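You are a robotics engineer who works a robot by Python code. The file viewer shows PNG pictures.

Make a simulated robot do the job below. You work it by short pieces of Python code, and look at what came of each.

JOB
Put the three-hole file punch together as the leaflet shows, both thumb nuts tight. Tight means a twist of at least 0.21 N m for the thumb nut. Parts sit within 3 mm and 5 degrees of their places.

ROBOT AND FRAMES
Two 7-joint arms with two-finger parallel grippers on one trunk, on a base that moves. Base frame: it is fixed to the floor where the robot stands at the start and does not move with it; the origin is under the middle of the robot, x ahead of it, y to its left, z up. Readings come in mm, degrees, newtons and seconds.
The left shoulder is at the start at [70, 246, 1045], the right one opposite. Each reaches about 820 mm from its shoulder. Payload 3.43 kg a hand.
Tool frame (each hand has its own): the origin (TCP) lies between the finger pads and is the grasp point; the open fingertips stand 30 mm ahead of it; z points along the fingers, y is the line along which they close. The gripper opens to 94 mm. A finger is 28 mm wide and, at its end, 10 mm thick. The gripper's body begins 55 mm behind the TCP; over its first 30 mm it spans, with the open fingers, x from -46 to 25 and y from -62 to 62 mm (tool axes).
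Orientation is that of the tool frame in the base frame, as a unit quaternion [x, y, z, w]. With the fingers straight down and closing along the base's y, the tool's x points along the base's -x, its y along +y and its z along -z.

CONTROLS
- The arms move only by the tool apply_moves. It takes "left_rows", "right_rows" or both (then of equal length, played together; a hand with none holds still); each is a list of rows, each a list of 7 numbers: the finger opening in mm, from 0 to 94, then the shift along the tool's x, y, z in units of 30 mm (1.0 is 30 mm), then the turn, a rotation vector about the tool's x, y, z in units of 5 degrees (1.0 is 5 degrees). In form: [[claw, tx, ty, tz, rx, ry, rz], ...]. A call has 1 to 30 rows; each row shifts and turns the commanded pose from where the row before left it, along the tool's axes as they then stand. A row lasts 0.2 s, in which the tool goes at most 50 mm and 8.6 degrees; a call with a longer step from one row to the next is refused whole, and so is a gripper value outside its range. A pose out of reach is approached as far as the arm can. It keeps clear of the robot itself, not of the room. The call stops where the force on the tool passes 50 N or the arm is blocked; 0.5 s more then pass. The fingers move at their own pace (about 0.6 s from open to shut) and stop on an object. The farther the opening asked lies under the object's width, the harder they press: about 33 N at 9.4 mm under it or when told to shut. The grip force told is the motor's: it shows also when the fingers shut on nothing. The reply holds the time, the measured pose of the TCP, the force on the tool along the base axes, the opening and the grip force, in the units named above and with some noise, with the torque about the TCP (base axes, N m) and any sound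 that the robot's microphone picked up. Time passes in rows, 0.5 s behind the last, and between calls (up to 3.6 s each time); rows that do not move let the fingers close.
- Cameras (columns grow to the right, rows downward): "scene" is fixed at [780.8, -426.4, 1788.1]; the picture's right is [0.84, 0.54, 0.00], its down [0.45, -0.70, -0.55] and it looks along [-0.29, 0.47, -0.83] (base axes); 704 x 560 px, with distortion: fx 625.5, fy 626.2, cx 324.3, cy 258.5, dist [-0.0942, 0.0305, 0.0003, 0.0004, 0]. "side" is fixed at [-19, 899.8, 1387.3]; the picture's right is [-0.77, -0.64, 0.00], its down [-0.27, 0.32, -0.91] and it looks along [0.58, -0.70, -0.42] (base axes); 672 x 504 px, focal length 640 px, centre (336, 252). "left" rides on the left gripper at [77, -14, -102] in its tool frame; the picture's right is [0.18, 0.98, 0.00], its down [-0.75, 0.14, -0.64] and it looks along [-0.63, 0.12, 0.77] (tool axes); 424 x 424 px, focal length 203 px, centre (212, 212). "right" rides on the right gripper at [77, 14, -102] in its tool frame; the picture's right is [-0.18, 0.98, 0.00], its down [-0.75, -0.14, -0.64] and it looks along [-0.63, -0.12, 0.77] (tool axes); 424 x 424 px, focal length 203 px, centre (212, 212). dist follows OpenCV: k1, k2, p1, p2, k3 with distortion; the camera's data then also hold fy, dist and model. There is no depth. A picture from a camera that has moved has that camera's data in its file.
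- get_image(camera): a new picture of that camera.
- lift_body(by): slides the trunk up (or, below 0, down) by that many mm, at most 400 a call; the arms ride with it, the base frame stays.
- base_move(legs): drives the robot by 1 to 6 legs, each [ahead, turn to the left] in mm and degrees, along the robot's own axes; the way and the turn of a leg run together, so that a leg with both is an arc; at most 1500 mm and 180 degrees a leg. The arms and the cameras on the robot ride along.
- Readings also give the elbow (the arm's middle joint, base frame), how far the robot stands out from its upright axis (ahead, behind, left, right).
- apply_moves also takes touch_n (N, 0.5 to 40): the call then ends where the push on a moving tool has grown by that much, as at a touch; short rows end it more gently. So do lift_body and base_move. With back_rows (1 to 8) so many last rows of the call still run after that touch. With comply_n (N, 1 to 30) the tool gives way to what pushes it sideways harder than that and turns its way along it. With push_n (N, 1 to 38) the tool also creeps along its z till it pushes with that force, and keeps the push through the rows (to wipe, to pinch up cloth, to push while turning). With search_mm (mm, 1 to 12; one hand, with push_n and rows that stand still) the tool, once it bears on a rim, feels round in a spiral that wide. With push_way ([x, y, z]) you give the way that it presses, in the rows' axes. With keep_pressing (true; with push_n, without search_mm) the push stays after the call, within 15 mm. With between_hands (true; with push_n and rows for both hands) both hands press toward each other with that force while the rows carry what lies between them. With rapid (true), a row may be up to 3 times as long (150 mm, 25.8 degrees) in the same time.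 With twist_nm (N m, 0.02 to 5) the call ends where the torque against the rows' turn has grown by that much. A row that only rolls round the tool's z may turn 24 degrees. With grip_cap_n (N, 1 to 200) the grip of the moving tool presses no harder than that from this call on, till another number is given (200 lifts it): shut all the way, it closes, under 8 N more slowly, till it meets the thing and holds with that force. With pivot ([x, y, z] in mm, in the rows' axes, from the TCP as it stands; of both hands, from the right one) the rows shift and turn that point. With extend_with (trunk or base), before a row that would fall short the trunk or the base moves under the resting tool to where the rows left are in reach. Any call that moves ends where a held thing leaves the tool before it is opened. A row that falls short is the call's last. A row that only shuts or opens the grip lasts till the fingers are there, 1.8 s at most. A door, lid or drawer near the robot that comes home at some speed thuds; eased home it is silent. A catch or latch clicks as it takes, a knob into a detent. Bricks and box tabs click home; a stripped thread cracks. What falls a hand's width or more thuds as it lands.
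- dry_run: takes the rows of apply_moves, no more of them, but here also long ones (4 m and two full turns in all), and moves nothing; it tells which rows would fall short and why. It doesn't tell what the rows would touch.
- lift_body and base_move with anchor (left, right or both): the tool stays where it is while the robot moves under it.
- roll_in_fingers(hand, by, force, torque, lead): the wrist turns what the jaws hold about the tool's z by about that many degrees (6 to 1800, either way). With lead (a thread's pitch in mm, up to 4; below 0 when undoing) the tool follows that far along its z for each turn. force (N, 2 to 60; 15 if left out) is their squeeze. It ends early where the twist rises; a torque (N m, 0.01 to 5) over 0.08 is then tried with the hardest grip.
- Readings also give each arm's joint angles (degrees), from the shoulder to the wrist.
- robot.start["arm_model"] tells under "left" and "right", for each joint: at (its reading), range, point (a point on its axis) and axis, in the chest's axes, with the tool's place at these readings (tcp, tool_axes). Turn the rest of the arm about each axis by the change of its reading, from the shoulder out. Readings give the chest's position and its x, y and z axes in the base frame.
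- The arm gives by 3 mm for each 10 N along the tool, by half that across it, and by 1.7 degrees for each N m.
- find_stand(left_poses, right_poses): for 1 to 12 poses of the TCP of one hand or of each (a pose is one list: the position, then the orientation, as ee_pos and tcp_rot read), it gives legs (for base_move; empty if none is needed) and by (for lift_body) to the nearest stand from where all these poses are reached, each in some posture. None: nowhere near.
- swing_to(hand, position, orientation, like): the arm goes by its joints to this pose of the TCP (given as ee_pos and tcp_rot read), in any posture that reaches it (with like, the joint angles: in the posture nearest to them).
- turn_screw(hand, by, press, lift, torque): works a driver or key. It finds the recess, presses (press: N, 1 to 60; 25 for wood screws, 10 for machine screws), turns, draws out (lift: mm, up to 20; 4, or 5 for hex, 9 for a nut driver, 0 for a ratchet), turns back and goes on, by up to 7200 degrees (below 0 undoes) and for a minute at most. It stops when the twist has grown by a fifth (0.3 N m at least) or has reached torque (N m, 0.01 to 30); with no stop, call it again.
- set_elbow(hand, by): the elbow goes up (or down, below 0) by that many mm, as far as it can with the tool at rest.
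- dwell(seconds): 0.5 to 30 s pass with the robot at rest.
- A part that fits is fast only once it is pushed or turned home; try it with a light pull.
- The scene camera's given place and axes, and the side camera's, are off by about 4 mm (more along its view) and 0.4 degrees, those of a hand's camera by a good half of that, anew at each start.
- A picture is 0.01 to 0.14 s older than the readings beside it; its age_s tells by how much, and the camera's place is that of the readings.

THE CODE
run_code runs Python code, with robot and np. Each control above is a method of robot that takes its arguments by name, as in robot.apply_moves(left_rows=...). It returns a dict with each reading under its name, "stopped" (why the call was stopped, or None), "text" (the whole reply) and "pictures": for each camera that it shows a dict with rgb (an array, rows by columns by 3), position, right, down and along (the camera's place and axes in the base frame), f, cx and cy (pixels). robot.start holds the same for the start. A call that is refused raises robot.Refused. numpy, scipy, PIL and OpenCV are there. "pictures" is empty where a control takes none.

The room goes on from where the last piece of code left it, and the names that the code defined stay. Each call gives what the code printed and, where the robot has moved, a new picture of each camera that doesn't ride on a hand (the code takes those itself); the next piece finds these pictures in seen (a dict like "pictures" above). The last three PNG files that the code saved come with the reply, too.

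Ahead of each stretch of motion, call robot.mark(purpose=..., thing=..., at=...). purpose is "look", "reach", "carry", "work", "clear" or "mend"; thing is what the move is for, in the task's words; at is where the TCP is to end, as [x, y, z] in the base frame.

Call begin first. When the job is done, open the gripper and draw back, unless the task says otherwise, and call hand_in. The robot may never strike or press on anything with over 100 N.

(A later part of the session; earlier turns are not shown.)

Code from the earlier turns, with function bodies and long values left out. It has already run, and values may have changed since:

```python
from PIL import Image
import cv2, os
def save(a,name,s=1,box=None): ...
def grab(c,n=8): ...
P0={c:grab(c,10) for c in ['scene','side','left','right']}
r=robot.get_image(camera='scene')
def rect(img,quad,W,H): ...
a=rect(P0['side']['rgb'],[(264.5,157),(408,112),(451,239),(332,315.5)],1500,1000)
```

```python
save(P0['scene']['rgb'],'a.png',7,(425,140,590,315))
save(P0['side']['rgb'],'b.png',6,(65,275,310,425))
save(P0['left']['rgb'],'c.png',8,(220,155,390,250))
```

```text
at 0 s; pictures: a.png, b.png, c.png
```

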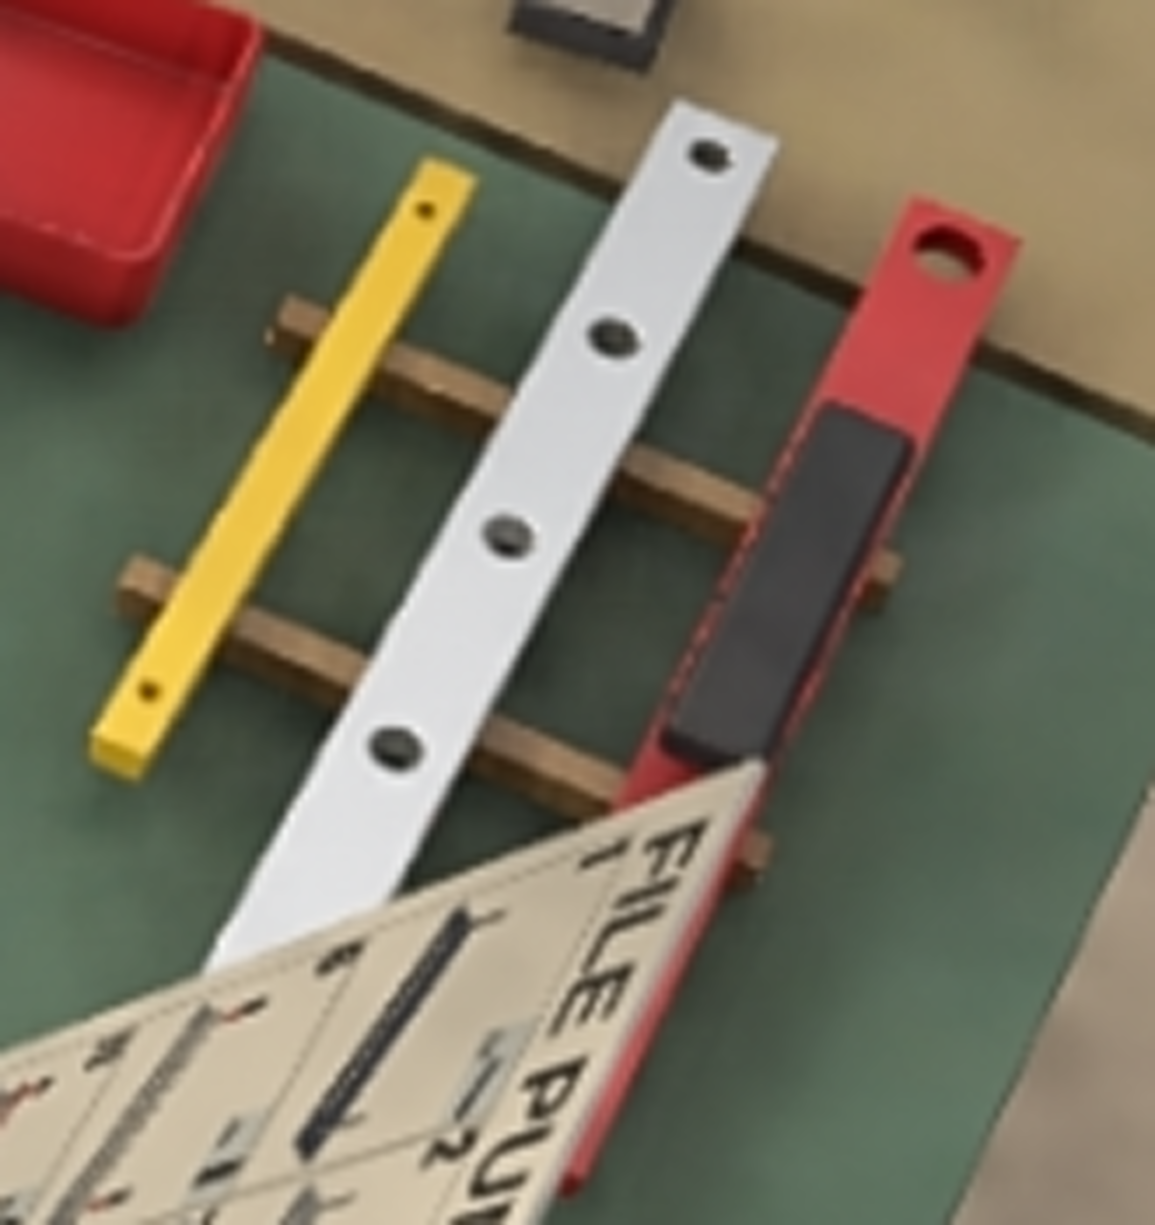

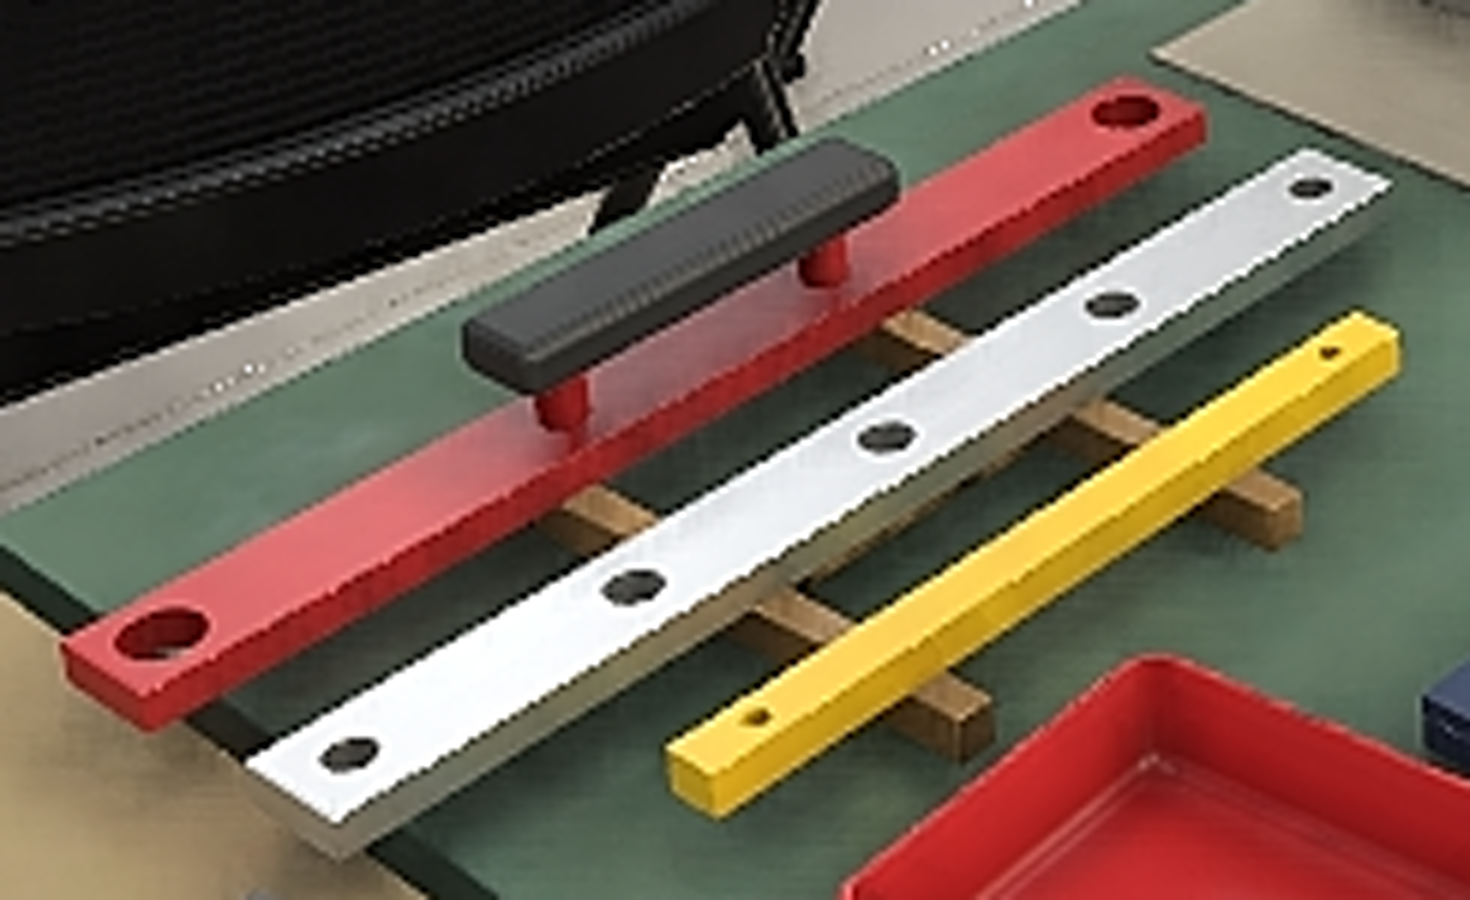

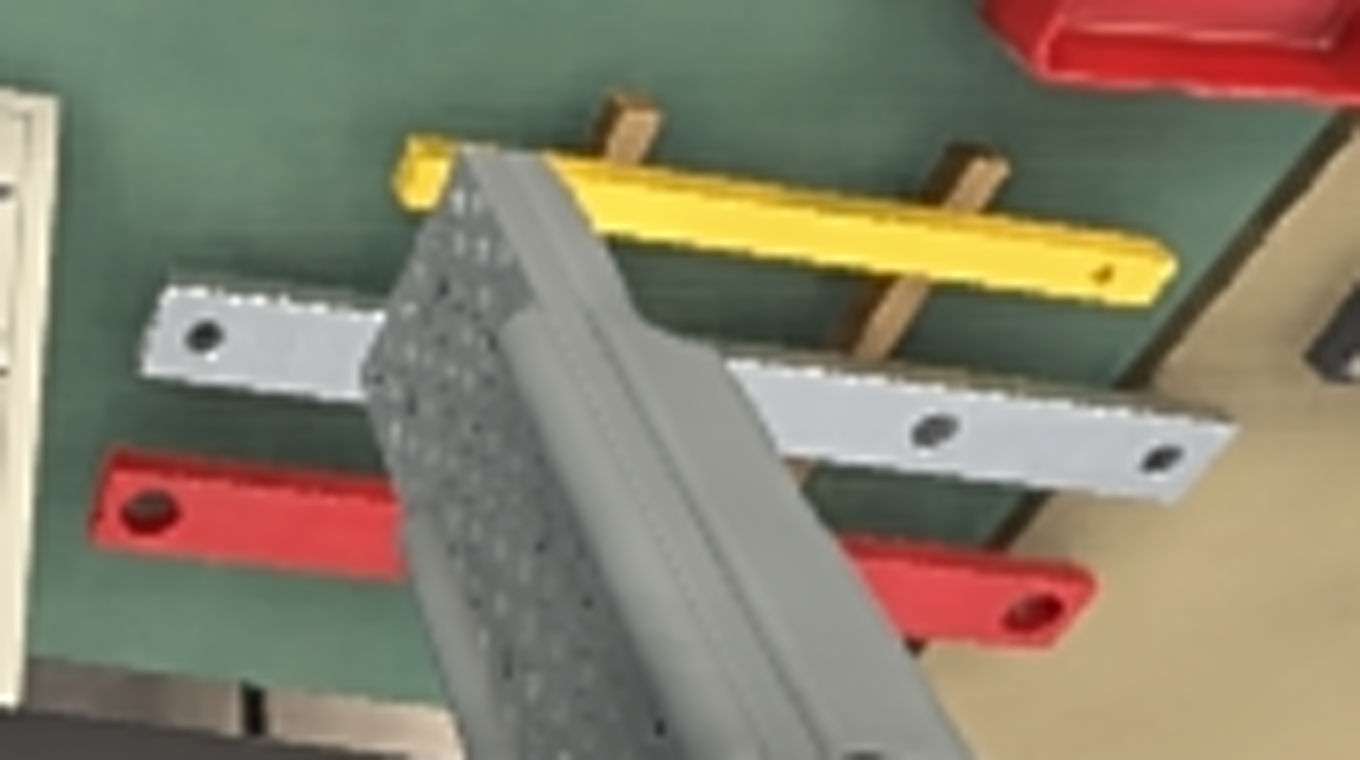

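```python
save(P0['right']['rgb'],'a.png',9,(145,108,285,228))
save(P0['right']['rgb'],'b.png',8,(270,108,424,238))
```

```text
at 0 s; pictures: a.png, b.png
```

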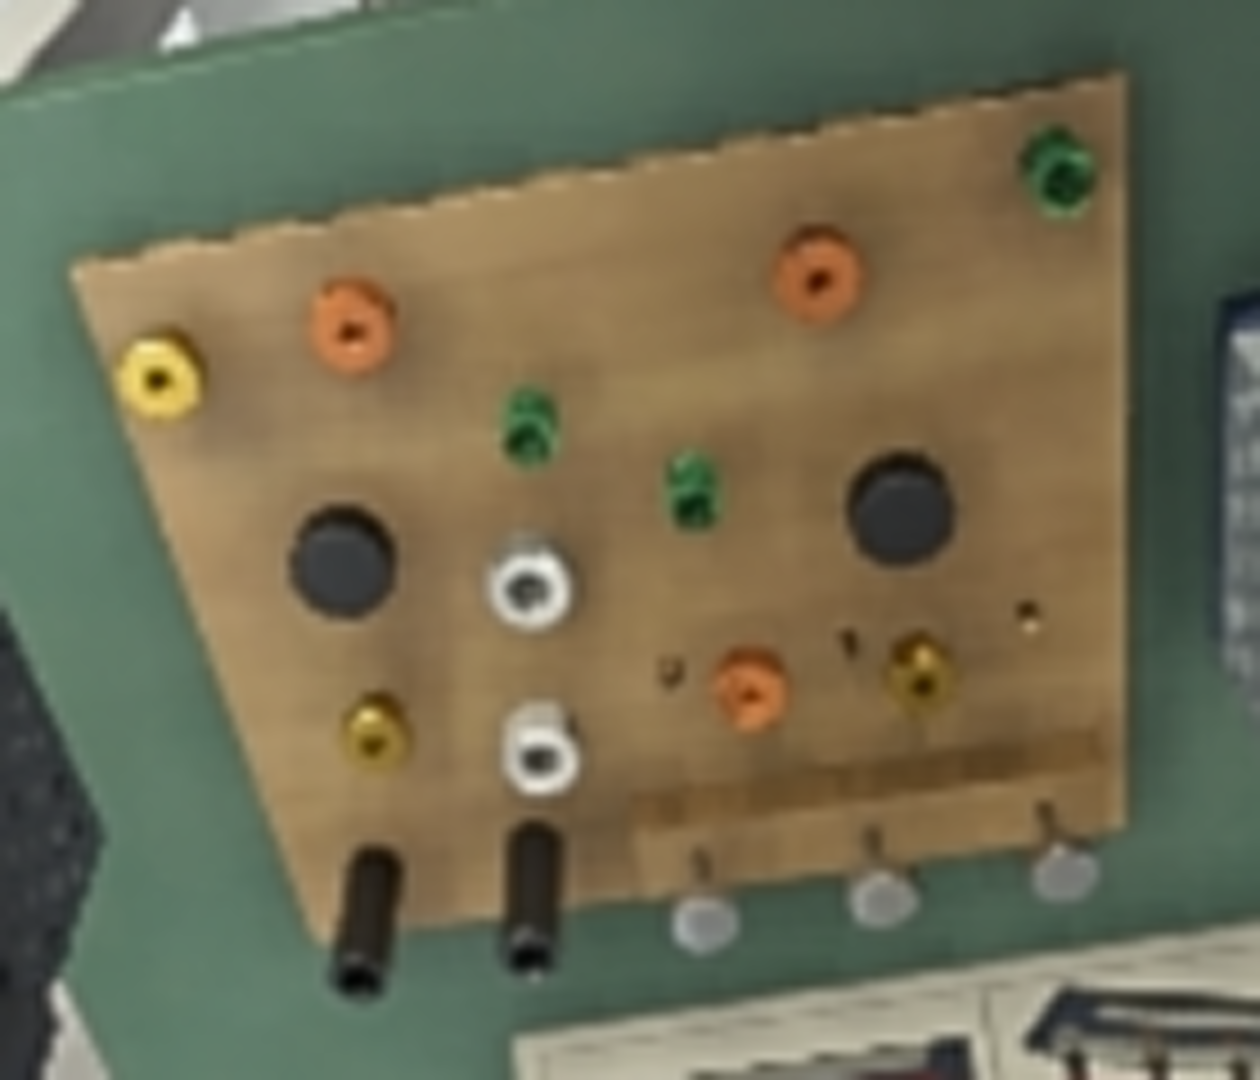

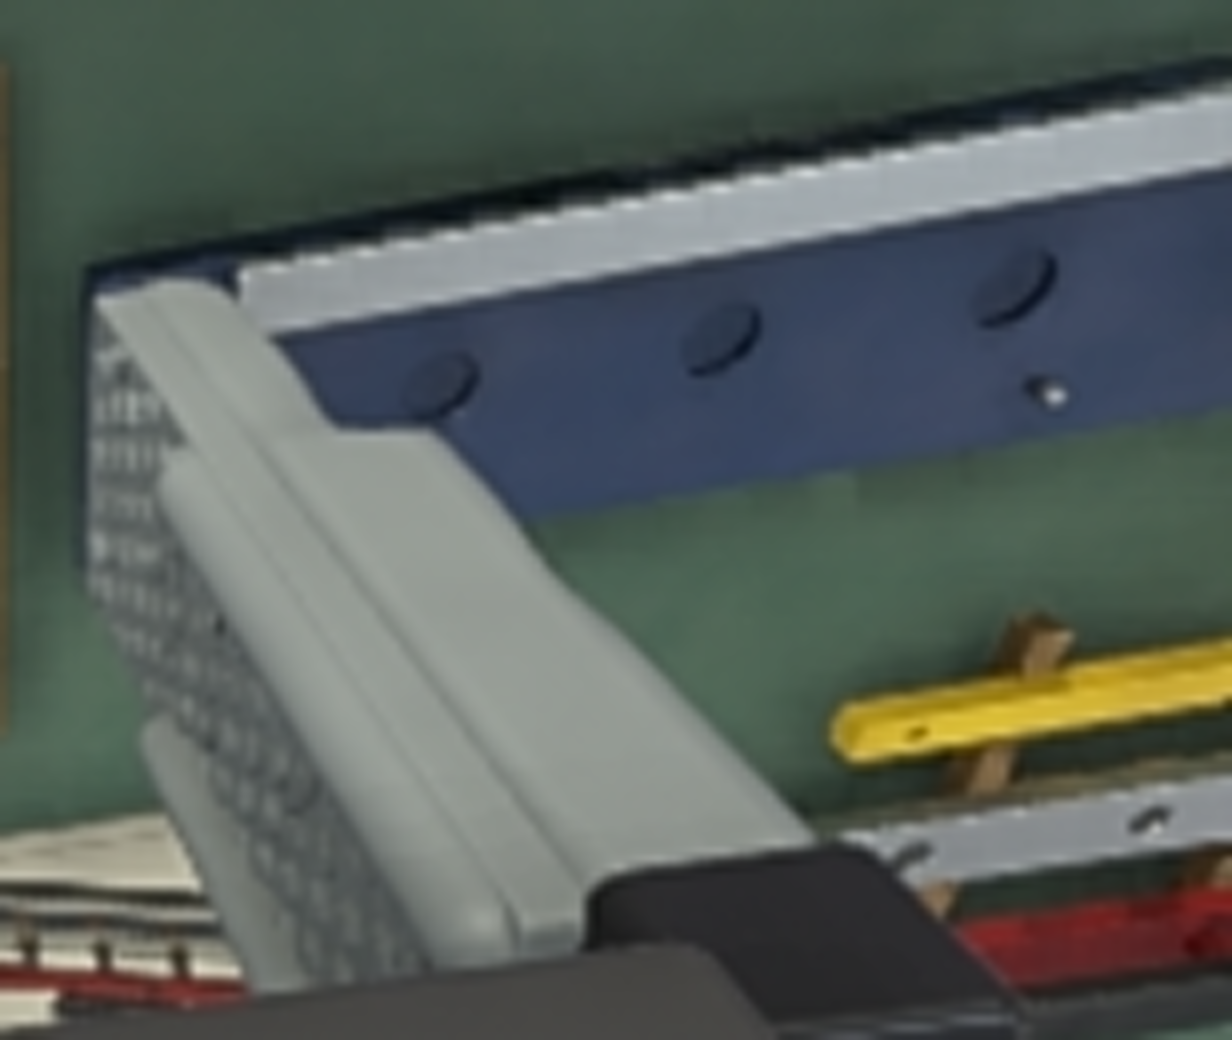

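```python
from scipy.spatial.transform import Rotation as Rot
from scipy.optimize import least_squares
np.set_printoptions(precision=2,suppress=True,linewidth=170)
OBS=[]  # (view, name, u, v, sigma)
def add(view,box,s,d,sig=0.4):
    for k,(x,y) in d.items(): OBS.append((view,k,box[0]+x/s,box[1]+y/s,sig))
add('scene',(250,140),6,dict(b_nm=(70,975),b_fm=(378,1145),b_np=(708,158),b_fp=(983,290),h1=(412,795),h2=(553,606),h3=(686,431),p1=(478,867),p2=(804,421),post1=(247,828),post2=(830,70),s_nm=(143,860),s_fm=(205,893),s_np=(653,217),s_fp=(705,241)))
add('side',(290,245),6,dict(b_nm=(1227,405),b_fm=(908,288),b_np=(437,1070),b_fp=(73,878),h1=(873,486),h2=(707,612),h3=(521,755),p1=(804,392),p2=(373,698),post1=(1046,77),post2=(316,565),s_nm=(1163,430),s_fm=(1100,408),s_np=(543,948),s_fp=(468,913)))
add('left',(145,10),6,dict(b_nm=(57,60),b_fm=(53,537),b_np=(1378,388),b_fp=(1157,765),h1=(424,403),h2=(694,464),h3=(951,521),p1=(347,526),p2=(960,658),post1=(73,383),post2=(1380,667),s_nm=(210,101),s_fm=(203,212),s_np=(1267,367),s_fp=(1222,455)))
add('right',(270,108),8,dict(h1=(442,385),h2=(722,339),h3=(1015,288),p2=(1053,394),s_nm=(240,270),y1=(917,734),g2=(912,856),g3=(1149,821)))
add('scene',(110,285),5,dict(t_nm=(52,689),t_np=(577,66),t_fp=(1131,399),t_fm=(637,1108),die1=(498,267),die2=(243,539),die3=(730,528),bu1=(134,661),bu2=(486,803),bu3=(820,401),sp1=(565,98),sp2=(544,428),sp3=(401,484),w1=(498,594),w2=(628,711),n1=(695,332),n2=(361,702),sl1=(702,767),sl2=(590,919),pn1=(1005,351),pn2=(908,485),pn3=(807,626)))
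add('side',(410,205),7,dict(t_nm=(1296,438),t_np=(876,826),t_fp=(63,540),die1=(898,611),die2=(1118,458),die3=(535,433),bu1=(1189,374),bu2=(748,289),bu3=(445,474),sp1=(862,686),sp2=(781,465),sp3=(938,443),w1=(792,405),w2=(617,340),n1=(620,541),n2=(919,355),sl1=(519,155),sl2=(606,101),pn1=(224,344),pn2=(327,281),pn3=(427,223)))
add('left',(0,0),8,dict(t_fp=(1131,1040),die3=(546,564),bu3=(787,630),sp2=(378,103),w1=(141,182),w2=(211,547),n1=(746,313),sl1=(80,797),pn1=(917,959),pn2=(653,907),pn3=(377,852)))
add('right',(145,108),9,dict(t_nm=(70,266),t_np=(1127,72),t_fp=(1126,826),die1=(819,280),die2=(352,332),die3=(750,694),bu1=(158,380),bu2=(373,743),bu3=(922,681),sp1=(1064,183),sp2=(693,508),sp3=(528,442),w1=(529,591),w2=(540,759),n1=(902,516),n2=(341,570),sl1=(529,955),sl2=(357,977),pn1=(1065,875),pn2=(883,900),pn3=(704,925)))
add('scene',(425,140),7,dict(y1=(149,691),y2=(426,209),g2=(396,749),g3=(508,537),g4=(613,338),g5=(709,155),r2=(948,252),g_np=(677,99),g_fp=(779,139),r_np=(914,197),r_fp=(1021,240)))
add('side',(65,275),6,dict(y1=(1329,352),y2=(756,716),g1=(1311,187),g2=(1112,304),g3=(887,437),g4=(634,586),g5=(350,754),r2=(162,632),r1=(1126,111),g_np=(338,822),g_fp=(246,763),r_np=(148,698),r_fp=(61,643)))
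add('left',(220,155),8,dict(y2=(1104,274),g1=(204,336),g4=(935,431),g5=(1162,458),r1=(150,512),r2=(1034,611),g_np=(1240,428),g_fp=(1178,503)))
def camR(p):
    R=np.array([p['right'],p['down'],p['along']],float).T
    u,_,vt=np.linalg.svd(R); return u@vt
def proj_raw(p,R,c,X):
    Xc=(np.atleast_2d(X)-c)@R
    x=Xc[:,0]/Xc[:,2]; y=Xc[:,1]/Xc[:,2]
    if 'dist' in p:
        k1,k2,p1,p2,k3=p['dist']; r2=x*x+y*y; d=1+k1*r2+k2*r2*r2+k3*r2**3
        x,y=x*d+2*p1*x*y+p2*(r2+2*x*x), y*d+p1*(r2+2*y*y)+2*p2*x*y
    return np.stack([p['f']*x+p['cx'],p.get('fy',p['f'])*y+p['cy']],1)
def ray_raw(p,R,uv):
    x=(uv[0]-p['cx'])/p['f']; y=(uv[1]-p['cy'])/p.get('fy',p['f'])
    if 'dist' in p:
        x,y=cv2.undistortPoints(np.array([[[x,y]]],float),np.eye(3),p['dist'])[0,0]
    d=R@np.array([x,y,1.]); return d/np.linalg.norm(d)
VIEWS={c:dict(P0[c],cam=c) for c in P0}
CORR={c:np.zeros(6) for c in P0}  # shift and turn in camera axes
def pose(p,corr=None):
    k=CORR[p['cam']] if corr is None else corr
    R=camR(p); return R@Rot.from_rotvec(np.radians(k[3:])).as_matrix(), np.array(p['position'])+R@k[:3]
def proj(p,X): R,c=pose(p); return proj_raw(p,R,c,X)
def tri(lst):
    A=np.zeros((3,3)); b=np.zeros(3)
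    for p,uv in lst:
        R,c=pose(p); d=ray_raw(p,R,uv); M=np.eye(3)-np.outer(d,d); A+=M; b+=M@c
    return np.linalg.solve(A,b)
def onz(p,uv,z):
    R,c=pose(p); d=ray_raw(p,R,uv); return c+d*(z-c[2])/d[2]
names=sorted({o[1] for o in OBS}); names=[n for n in names if sum(o[1]==n for o in OBS)>1]
X0=np.array([tri([(VIEWS[o[0]],o[2:4]) for o in OBS if o[1]==n]) for n in names])
cams=list(P0)
def res(x):
    X=x[24:].reshape(-1,3); out=[]
    for i,c in enumerate(cams):
        k=x[6*i:6*i+6]; R,cc=pose(VIEWS[c],k)
        oo=[o for o in OBS if o[0]==c and o[1] in names]
        uv=proj_raw(VIEWS[c],R,cc,X[[names.index(o[1]) for o in oo]])
        out+=list(((uv-np.array([o[2:4] for o in oo]))/0.3).ravel())
        s=(np.array([2.5,2.5,4,.25,.25,.25]) if i<2 else np.array([1.4,1.4,2,.17,.17,.17]))
        out+=list(k/s)
    for grp in (['b_nm','b_fm','b_np','b_fp','h1','h2','h3'],['t_nm','t_np','t_fp','t_fm'],['die1','die2','die3'],['bu1','bu2','bu3'],['g1','g2','g3','g4','g5'],['post1','post2']):
        z=np.array([X[names.index(n),2] for n in grp if n in names]); out+=list((z-z.mean())/0.3)
    return np.array(out)
s=least_squares(res,np.r_[np.zeros(24),X0.ravel()],loss='soft_l1')
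for i,c in enumerate(cams): CORR[c]=s.x[6*i:6*i+6]; print(c,CORR[c])
PT={n:s.x[24:].reshape(-1,3)[i] for i,n in enumerate(names)}
for n in names: print(n,PT[n],[ (o[0],np.round(proj(VIEWS[o[0]],PT[n])[0]-o[2:4],1).tolist()) for o in OBS if o[1]==n])
```

```text
scene [-0.2  -2.42 -1.55  0.03 -0.21  0.23]
side [ 0.97  5.36  0.69 -0.02  0.23  0.3 ]
left [ 0.4   0.36 -1.6   0.08  0.02 -0.07]
right [-0.47  0.4   6.1  -0.02  0.01  0.18]
b_fm [494.96 -22.07 816.19] [('scene', [-0.2, 0.1]), ('side', [-0.9, -0.3]), ('left', [0.2, -0.2])]
b_fp [494.79 356.28 816.03] [('scene', [0.5, 0.0]), ('side', [0.0, -0.6]), ('left', [0.2, -0.6])]
b_nm [385.45 -22.07 815.9 ] [('scene', [-0.3, -0.8]), ('side', [0.1, -0.6]), ('left', [0.0, 0.2])]
b_np [384.8  357.12 816.13] [('scene', [-0.5, -0.1]), ('side', [0.0, -0.0]), ('left', [0.1, 0.3])]
bu1 [ 343.7 -307.5  827. ] [('scene', [0.2, 0.1]), ('side', [0.2, -0.2]), ('right', [0.1, -0.2])]
bu2 [ 467.47 -282.15  827.01] [('scene', [0.1, 0.1]), ('side', [0.2, -0.0]), ('right', [0.0, -0.1])]
bu3 [ 478.01 -114.19  826.95] [('scene', [0.1, -0.1]), ('side', [-0.1, 0.0]), ('left', [-0.1, -0.2]), ('right', [-0.1, 0.2])]
die1 [ 353.41 -130.66  820.26] [('scene', [0.1, -0.1]), ('side', [0.1, -0.0]), ('right', [-0.1, 0.1])]
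die2 [ 343.33 -254.98  820.28] [('scene', [0.1, -0.0]), ('side', [-0.0, -0.1]), ('right', [-0.2, -0.1])]
die3 [ 476.6  -165.48  820.36] [('scene', [-0.1, 0.1]), ('side', [0.0, 0.1]), ('left', [0.1, -0.0]), ('right', [0.1, 0.1])]
g1 [673.66 208.11 824.82] [('side', [0.1, 0.0]), ('left', [0.1, 0.2])]
g2 [671.09 290.31 824.87] [('right', [-0.1, 0.1]), ('scene', [-0.1, -0.0]), ('side', [-0.1, 0.1])]
g3 [668.43 372.88 824.79] [('right', [0.2, -0.1]), ('scene', [0.1, 0.1]), ('side', [0.1, -0.1])]
g4 [665.36 456.05 824.9 ] [('scene', [0.1, -0.0]), ('side', [0.0, 0.1]), ('left', [-0.1, -0.1])]
g5 [662.4  538.05 824.86] [('scene', [0.1, -0.1]), ('side', [0.1, 0.1]), ('left', [-0.0, 0.1])]
g_fp [677.91 555.28 825.24] [('scene', [0.1, -0.1]), ('side', [-0.0, -0.0]), ('left', [-0.1, -0.3])]
g_np [644.77 553.66 824.56] [('scene', [-0.4, -0.0]), ('side', [-0.4, -0.2]), ('left', [-0.2, -0.4])]
h1 [439.6   84.49 816.34] [('scene', [0.3, 0.0]), ('side', [0.2, 0.2]), ('left', [0.1, 0.0]), ('right', [-0.4, 0.0])]
h2 [439.71 167.38 816.46] [('scene', [0.3, 0.2]), ('side', [0.2, 0.3]), ('left', [0.1, 0.1]), ('right', [-0.1, -0.1])]
h3 [439.64 250.46 816.36] [('scene', [0.1, 0.0]), ('side', [0.2, 0.4]), ('left', [-0.0, 0.2]), ('right', [-0.0, 0.0])]
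n1 [ 425.59 -115.18  822.72] [('scene', [-0.4, -0.1]), ('side', [-0.1, 0.2]), ('left', [-0.0, 0.1]), ('right', [-0.0, 0.6])]
n2 [ 411.8  -277.37  822.83] [('scene', [-0.1, -0.1]), ('side', [-0.1, 0.2]), ('right', [-0.1, 0.5])]
p1 [473.52  67.59 826.99] [('scene', [0.0, 0.1]), ('side', [0.3, -0.0]), ('left', [0.2, 0.1])]
p2 [473.9  266.68 827.5 ] [('scene', [0.1, 0.0]), ('side', [0.3, 0.2]), ('left', [-0.1, -0.0]), ('right', [0.2, 0.6])]
pn1 [529.94 -79.94 863.5 ] [('scene', [-0.1, -0.0]), ('side', [0.1, 0.0]), ('left', [0.0, 0.2]), ('right', [-0.0, -0.1])]
pn2 [ 529.33 -134.84  863.4 ] [('scene', [0.1, -0.0]), ('side', [0.2, -0.0]), ('left', [0.0, 0.1]), ('right', [-0.0, -0.1])]
pn3 [ 528.66 -190.05  863.09] [('scene', [-0.0, 0.0]), ('side', [-0.1, -0.2]), ('left', [0.1, -0.0]), ('right', [-0.1, -0.2])]
post1 [440.42   2.07 912.97] [('scene', [0.6, -0.6]), ('side', [0.0, -0.1]), ('left', [-0.4, -0.1])]
post2 [439.52 332.48 913.32] [('scene', [0.2, -0.0]), ('side', [0.0, 0.2]), ('left', [-0.1, -0.1])]
r1 [748.32 211.03 825.35] [('side', [0.1, 0.1]), ('left', [0.0, 0.1])]
r2 [736.93 540.38 825.47] [('scene', [0.1, -0.1]), ('side', [0.2, 0.2]), ('left', [-0.1, 0.5])]
r_fp [753.79 557.45 824.39] [('scene', [0.0, -0.0]), ('side', [0.0, 0.0])]
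r_np [719.54 555.55 823.75] [('scene', [-0.7, 0.1]), ('side', [-0.2, -0.1])]
s_fm [407.79  17.98 823.71] [('scene', [-0.1, 0.1]), ('side', [-1.0, -0.1]), ('left', [0.1, -0.2])]
s_fp [407.25 317.2  824.42] [('scene', [-0.1, 0.3]), ('side', [-0.4, -0.1]), ('left', [0.1, -0.4])]
s_nm [385.99  17.65 824.28] [('scene', [0.1, 0.0]), ('side', [0.1, 0.0]), ('left', [-0.2, 0.1]), ('right', [0.3, -0.2])]
s_np [386.01 316.79 824.61] [('scene', [-0.6, 0.1]), ('side', [-0.4, -0.1]), ('left', [0.1, -0.1])]
sl1 [ 527.92 -244.43  866.74] [('scene', [-0.3, 0.0]), ('side', [0.0, -0.0]), ('left', [0.1, 0.2]), ('right', [0.2, -0.1])]
sl2 [ 527.15 -299.08  867.02] [('scene', [-0.0, 0.1]), ('side', [0.1, 0.0]), ('right', [0.3, 0.1])]
sp1 [337.11 -68.73 830.39] [('scene', [0.0, -0.1]), ('side', [0.1, 0.1]), ('right', [-0.1, 0.2])]
sp2 [ 406.83 -172.54  829.74] [('scene', [-0.1, 0.0]), ('side', [-0.0, 0.0]), ('left', [0.0, 0.0]), ('right', [0.1, 0.0])]
sp3 [ 379.18 -213.65  829.41] [('scene', [0.0, 0.1]), ('side', [0.1, -0.0]), ('right', [0.1, 0.0])]
t_fp [560.28 -50.15 805.94] [('scene', [-0.0, -0.2]), ('side', [-0.5, -0.3]), ('left', [-0.1, -0.1]), ('right', [-0.2, -0.1])]
t_nm [ 317.18 -327.15  806.15] [('scene', [-0.1, 0.0]), ('side', [-0.2, 0.3]), ('right', [-0.0, 0.0])]
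t_np [321.13 -47.41 806.07] [('scene', [-0.4, 0.0]), ('side', [-0.2, 0.1]), ('right', [0.1, 0.1])]
w1 [ 426.94 -224.63  822.3 ] [('scene', [0.2, -0.0]), ('side', [-0.1, 0.0]), ('left', [-0.1, -0.0]), ('right', [-0.1, -0.2])]
w2 [ 485.97 -233.39  822.43] [('scene', [0.2, 0.1]), ('side', [-0.1, -0.1]), ('left', [-0.1, -0.2]), ('right', [0.1, -0.2])]
y1 [606.52 271.11 825.9 ] [('right', [0.0, -0.1]), ('scene', [0.0, 0.0]), ('side', [-0.0, -0.0])]
y2 [599.55 470.87 826.38] [('scene', [0.1, -0.0]), ('side', [0.1, 0.1]), ('left', [0.0, 0.2])]
at 0 s; pictures: none, as the robot has not moved
```

```python
V=VIEWS
print('table corner',onz(V['scene'],(62,463),800),onz(V['right'],(107.5,127.5),800),onz(V['scene'],(300,178),800),onz(V['right'],(424,59),800))
save(P0['right']['rgb'],'a.png',4,(100,0,424,140))
save(P0['scene']['rgb'],'b.png',3,(0,20,300,480))
def Q(yaw,tilt=0):
    # fingers down; yaw about base z from the start orientation; tilt about the tool's y
    return (Rot.from_euler('z',yaw,degrees=True)*Rot.from_quat([0,1,0,0])*Rot.from_euler('y',tilt,degrees=True))
def PQ(p,yaw,tilt=0): return [float(v) for v in p]+[float(v) for v in Q(yaw,tilt).as_quat()]
rp=[PQ([440,332,930],45),PQ([440,332,860],45),PQ([440,250,848],45),PQ([440,2,930],0),PQ([343,-307,845],0),PQ([527,-299,875],0),PQ([530,-80,885],0),PQ([337,-68,845],0)]
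lp=[PQ([742,376,865],-88),PQ([742,376,960],-88),PQ([668,373,845],-88),PQ([603,371,845],-88),PQ([440,167,865],-90),PQ([440,167,960],-90)]
print(robot.find_stand(left_poses=lp,right_poses=rp))
print(robot.find_stand(right_poses=rp))
print(robot.find_stand(left_poses=lp))
```

```text
table corner [ 279.46 -428.71  800.  ] [ 276.24 -425.94  800.  ] [275.67 267.46 800.  ] [273.13 250.81 800.  ]
{'stopped': None, 'text': 'legs: None\nby: None', 'legs': None, 'by': None, 'pictures': {}}
{'stopped': None, 'text': 'legs: [[0.0, -63.4], [-167.7, 0.0], [0.0, 93.4]]\nby: 100.0', 'legs': [[0.0, -63.4], [-167.7, 0.0], [0.0, 93.4]], 'by': 100.0, 'pictures': {}}
{'stopped': None, 'text': 'legs: [[0.0, -90.0], [-300.0, 0.0], [0.0, 30.0]]\nby: 0.0', 'legs': [[0.0, -90.0], [-300.0, 0.0], [0.0, 30.0]], 'by': 0.0, 'pictures': {}}
at 0 s; pictures: scene, side, a.png, b.png
```

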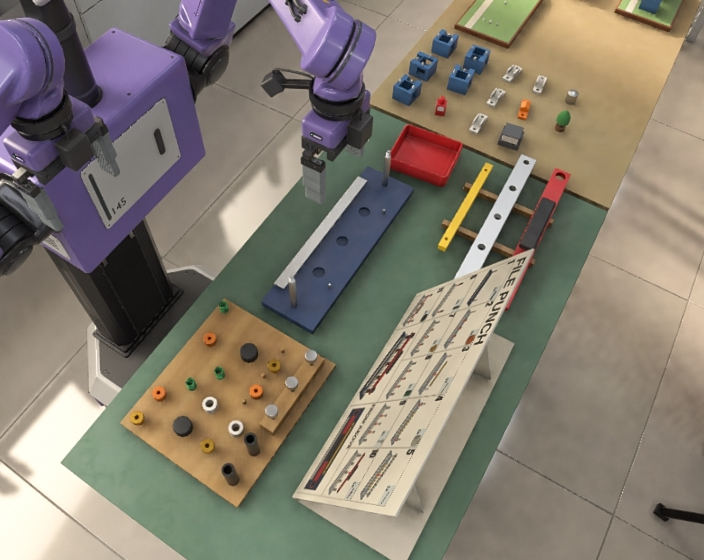

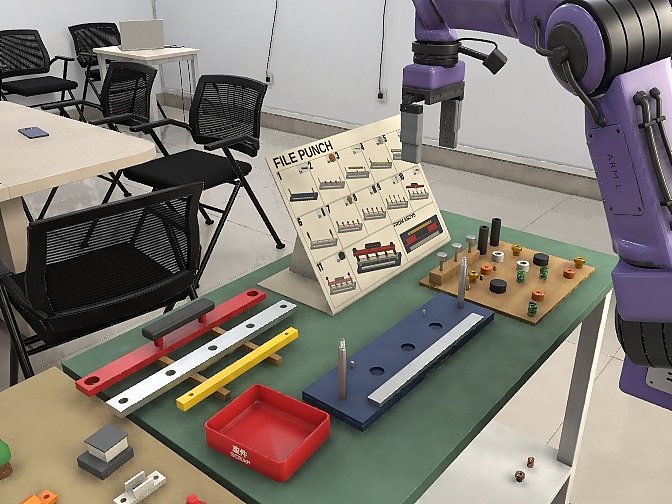

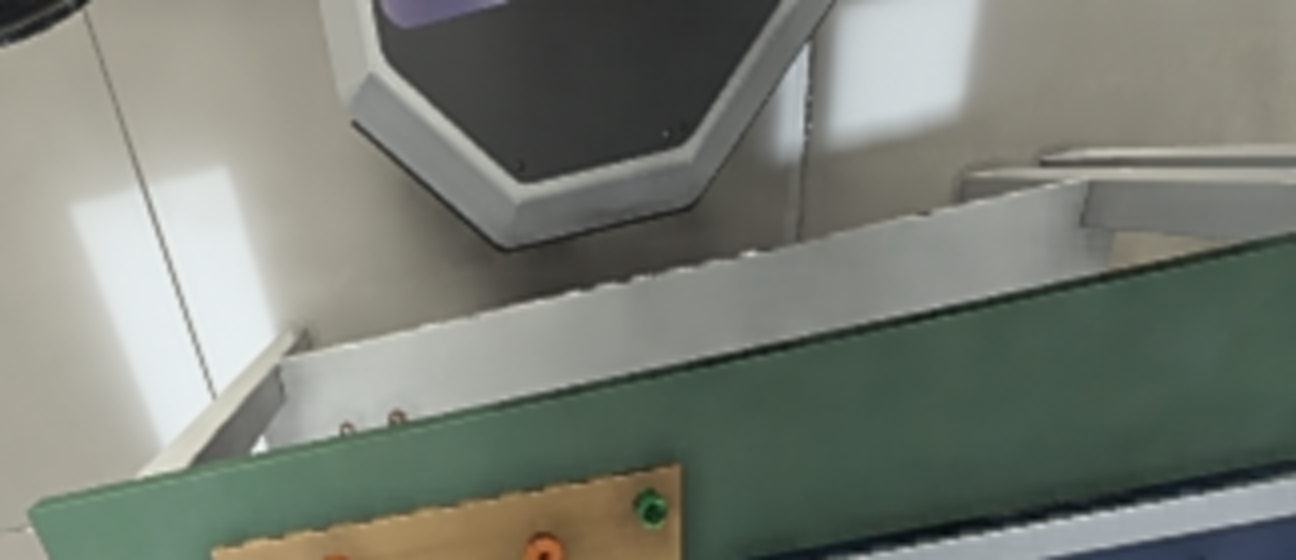

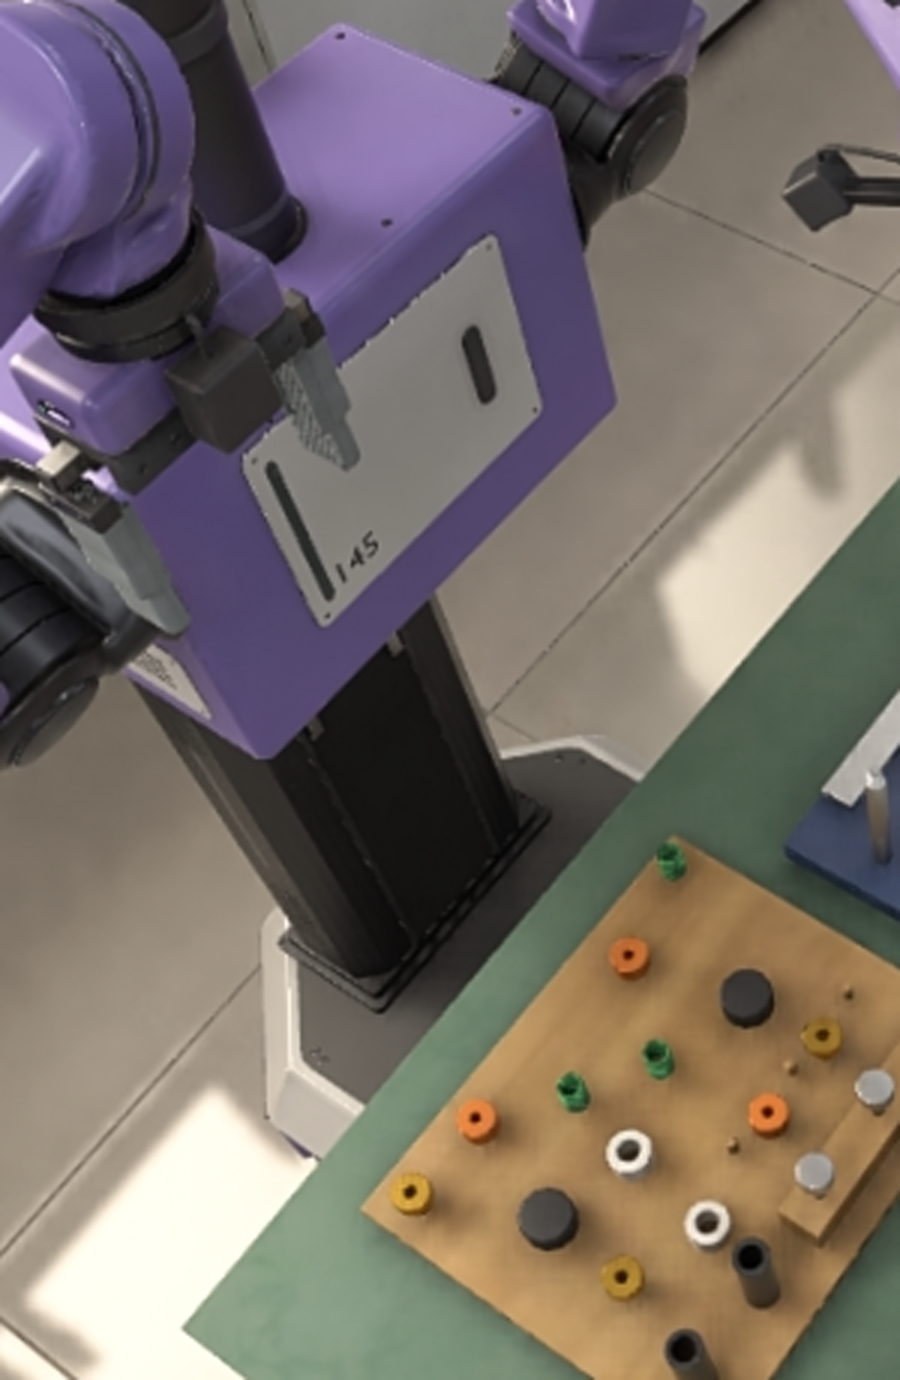

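```python
for z in (0,60,150,250):
    print(z,'basefront',onz(V['right'],(227.5,62),z),onz(V['right'],(272.5,51.7),z),'side corner',onz(V['right'],(188,30),z), 'scene', onz(V['scene'],(88.5,20+1115/3),z))
print('leg foot',onz(V['right'],(176,82.5),0),onz(V['right'],(341,44),0),onz(V['right'],(341,49),0))
for z in (150,200,250,300,350): print(z,'shelf',onz(V['right'],(171,89),z),onz(V['right'],(371,45),z))
print('shelf items',tri([(V['right'],(100+347/4,428/4)),(V['side'],(531,459))]),tri([(V['right'],(100+397/4,415/4)),(V['side'],(521,472))]))
# chest corners: top front-left, bottom front-left, bottom front-right
for z in (1080,1100,1120): print(z,onz(V['scene'],(553/3,20+112/3),z))
for z in (780,800,820,850): print(z,onz(V['scene'],(617/3,20+402/3),z),onz(V['scene'],(265/3,20+757/3),z))
AM=robot.start['arm_model']
def fk(h,q,all=False):
    m=AM[h]; T=np.eye(4); pts=[]
    for i in range(7):
        a=np.array(m['axis'][i]); a=a/np.linalg.norm(a); p=np.array(m['point'][i])
        pts.append(T[:3,:3]@p+T[:3,3])
        R=Rot.from_rotvec(a*np.radians(q[i]-m['at'][i])).as_matrix()
        Ti=np.eye(4); Ti[:3,:3]=R; Ti[:3,3]=p-R@p; T=T@Ti
    p=T[:3,:3]@np.array(m['tcp'])+T[:3,3]; R=T[:3,:3]@np.array(m['tool_axes']).T
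    return (p,R,np.array(pts)) if all else (p,R)
for h in AM:
    sh=np.array(AM[h]['point'][1]); q=list(AM[h]['at'])
    for e in (2,10,20,30,40,60):
        q[3]=e; p,R,pts=fk(h,q,True); print(h,e,np.linalg.norm(pts[5]-sh), np.linalg.norm(p-pts[5]))
```

```text
0 basefront [263.47 -89.67   0.  ] [264.55 137.97   0.  ] side corner [ 106.36 -257.27    0.  ] scene [-211.41 -226.84    0.  ]
60 basefront [259.12 -92.59  60.  ] [260.15 124.53  60.  ] side corner [ 109.26 -252.45   60.  ] scene [-178.19 -233.49   60.  ]
150 basefront [252.59 -96.98 150.  ] [253.54 104.37 150.  ] side corner [ 113.62 -245.22  150.  ] scene [-128.37 -243.48  150.  ]
250 basefront [ 245.33 -101.85  250.  ] [246.21  81.97 250.  ] side corner [ 118.47 -237.19  250.  ] scene [ -73.   -254.57  250.  ]
leg foot [ 299.97 -377.08    0.  ] [297.55 469.29   0.  ] [317.89 473.38   0.  ]
150 shelf [ 306.27 -383.32  150.  ] [310.89 526.8  150.  ]
200 shelf [ 300.31 -373.29  200.  ] [304.72 497.21 200.  ]
250 shelf [ 294.34 -363.26  250.  ] [298.56 467.62 250.  ]
300 shelf [ 288.38 -353.24  300.  ] [292.39 438.03 300.  ]
350 shelf [ 282.42 -343.21  350.  ] [286.23 408.45 350.  ]
shelf items [ 374.   -308.28  283.05] [ 371.68 -248.86  287.12]
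1080 [  89.27  197.31 1080.  ]
1100 [ 108.71  179.79 1100.  ]
1120 [ 128.15  162.26 1120.  ]
780 [ 51.   229.77 780.  ] [  47.88 -134.31  780.  ]
800 [ 65.42 216.8  800.  ] [  62.37 -140.08  800.  ]
820 [ 79.85 203.83 820.  ] [  76.85 -145.84  820.  ]
850 [101.49 184.38 850.  ] [  98.59 -154.48  850.  ]
left 2 624.8535145800016 190.00002631578766
left 10 626.7212536242516 190.00002631578766
left 20 624.7844974919511 190.00002631578775
left 30 618.1173910681987 190.00002631578775
left 40 606.771485120593 190.0000263157877
left 60 570.430248145147 190.00002631578766
right 2 624.9783348393611 190.0001315789018
right 10 626.844909007135 190.00013157890186
right 20 624.9057920901914 190.00013157890177
right 30 618.2353363782817 190.00013157890186
right 40 606.8851162339893 190.00013157890174
right 60 570.5324782721235 190.00013157890183
at 0 s; pictures: none, as the robot has not moved
```

```python
print('leaflet',[tri([(V['scene'],a),(V['side'],b)]) for a,b in [((533.5,249),(265,157)),((416.5,293.5),(332.5,315.5)),((293,496),(451,239))]])
print(onz(V['scene'],(397,516),1040))
def ik(h,p,R,q0,it=60):
    m=AM[h]; lo=np.array(m['range'])[:,0]; hi=np.array(m['range'])[:,1]
    def f(q):
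        pp,RR=fk(h,q)
        mar=np.maximum(0,25-np.minimum(q-lo,hi-q))
        return np.r_[(pp-p),Rot.from_matrix(RR@R.T).as_rotvec()*300,0.002*(q-q0),0.02*mar]
    s=least_squares(f,np.clip(q0,lo+1e-3,hi-1e-3),bounds=(lo,hi),max_nfev=it)
    return s.x,np.linalg.norm(s.fun[:6]),np.minimum(s.x-lo,hi-s.x)
def tochest(p,Rt,base):
    bx,by,th,z=base; Rb=Rot.from_euler('z',th,degrees=True).as_matrix()
    return Rb.T@(np.array(p,float)-[bx,by,z]),Rb.T@Rt
T=[('die1',[353,-131,838],0),('die2',[343,-255,838],0),('h1',[440,84,848],0),('h2',[440,167,848],0),('h2hi',[440,167,960],0),('h3',[440,250,848],0),('post1',[440,2,940],0),('post2',[440,332,940],0),('sl2',[527,-299,875],0),('sp1',[337,-68,845],0),('yel',[603,371,845],90),('red',[742,376,865],90),('redhi',[742,376,900],90),('bar',[440,167,865],90),('barhi',[440,167,980],90),('yel-',[603,371,845],-90),('red-',[742,376,865],-90),('bar-',[440,167,865],-90),('barhi-',[440,167,980],-90)]
for base in [(0,0,-28,1043),(0,0,-28,1143)]:
    print(base)
    for n,p,y in T:
        pc,Rc=tochest(p,Q(y).as_matrix(),base)
        q,e,mar=ik('left',pc,Rc,np.array(AM['left']['at']))
        print(n,np.round(q),round(e,1),round(mar.min()),'elbow',np.round(fk('left',q,True)[2][3]))
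```

```text
leaflet [array([ 762.59,  149.32, 1064.21]), array([610.75, 148.97, 802.3 ]), array([ 618.29, -270.69,  805.57])]
[ 770.63 -262.56 1040.  ]
(0, 0, -28, 1043)
die1 [146.   4.  38. 121. -25. -46. 102.] 0.0 23 elbow [250. 246. 228.]
die2 [126.  -4.  53.  94. -30. -66. 118.] 0.0 19 elbow [312. 204. 155.]
h1 [169.  27.  -2. 138. -35. -44.  71.] 0.0 1 elbow [149. 380. 246.]
h2 [165.  -6. -26. 142.  34. -34.  -9.] 0.0 2 elbow [170. 227. 273.]
h2hi [ 121.  100.   84.  138.  -20. -141.  124.] 0.0 6 elbow [ 55. 537. -13.]
h3 [159.  -5. -44. 140.  44. -38. -34.] 0.0 4 elbow [192. 242. 264.]
post1 [148.  54.  44. 128. -35. -93. 112.] 0.0 16 elbow [186. 470. 146.]
post2 [ 102.  128.  100.  131.  -28. -140.   86.] 0.0 13 elbow [-83. 492. -26.]
sl2 [110.  -8.  48.  46. -16. -91.  96.] 0.0 15 elbow [342. 183.  81.]
sp1 [152.  14.  36. 134. -34. -45. 107.] 0.0 10 elbow [225. 298. 241.]
yel [152.  29. -45.  95.  16. -53.  79.] 0.0 18 elbow [202. 404. 206.]
red [129.  47. -13.  47.   7. -83. 102.] 0.0 41 elbow [238. 463.  98.]
redhi [133.  47. -13.  46.   7. -88. 104.] 0.0 37 elbow [232. 461. 110.]
bar [168.  -9. -27. 142.  36. -39.  82.] 0.0 2 elbow [158. 212. 275.]
barhi [170. -23. -38. 131.  49. -73.  85.] 31.7 0 elbow [140. 150. 265.]
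yel- [ 145.  110.   49.   96.  -59. -130.  -25.] 0.0 25 elbow [ 41. 526. -76.]
red- [127.  62.  21.  47. -26. -93. -64.] 0.0 43 elbow [202. 497.  65.]
bar- [ 145.  112.   43.  142.  -45. -137.   27.] 0.0 2 elbow [ 36. 522. -86.]
barhi- [ 111.   98.   97.  136.  -15. -144.   36.] 0.0 8 elbow [ 59. 537.  -0.]
(0, 0, -28, 1143)
die1 [130.  -1.  34. 117. -48. -35. 114.] 0.0 22 elbow [308. 223. 166.]
die2 [114.  -9.  47.  90. -42. -56. 119.] 0.0 14 elbow [336. 180.  98.]
h1 [146.  19.  -2. 134. -52. -20.  76.] 0.0 10 elbow [248. 340. 210.]
h2 [152.  23. -19. 138. -49. -14.  56.] 0.0 6 elbow [219. 369. 218.]
h2hi [167.  -8. -26. 142.  33. -37.  -7.] 0.0 2 elbow [159. 221. 276.]
h3 [158.  29. -37. 136. -37. -13.  26.] 0.0 8 elbow [185. 400. 218.]
post1 [152.  31.  20. 130. -42. -52.  93.] 0.0 14 elbow [213. 386. 212.]
post2 [154.   4. -59. 134.  48. -40. -51.] 0.0 10 elbow [210. 293. 251.]
sl2 [ 99. -10.  46.  43. -25. -81.  92.] 0.0 13 elbow [351. 176.  26.]
sp1 [138.  -1.  29. 130. -54. -25. 115.] 0.0 14 elbow [283. 228. 198.]
yel [145.  44. -35.  92.  -4. -41.  87.] 0.0 25 elbow [201. 460. 148.]
red [111.  57.  15.  43. -14. -77. 104.] 0.0 41 elbow [233. 486.  32.]
redhi [119.  48.  -9.  46.   7. -76.  98.] 0.0 44 elbow [249. 466.  66.]
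bar [149.   5. -22. 139.  37. -15.  67.] 0.0 5 elbow [240. 285. 233.]
barhi [170. -11. -27. 142.  36. -43.  83.] 0.0 0 elbow [146. 203. 278.]
yel- [151.  50. -33.  92. -18. -44. -83.] 0.0 19 elbow [175. 479. 140.]
red- [109.  60.  23.  43. -21. -79. -73.] 0.0 41 elbow [226. 491.  25.]
bar- [158.  27. -20. 139. -52. -21. -30.] 0.0 5 elbow [192. 385. 225.]
barhi- [ 145.  110.   46.  142.  -40. -139.   29.] 0.0 2 elbow [ 41. 525. -77.]
at 0 s; pictures: none, as the robot has not moved
```

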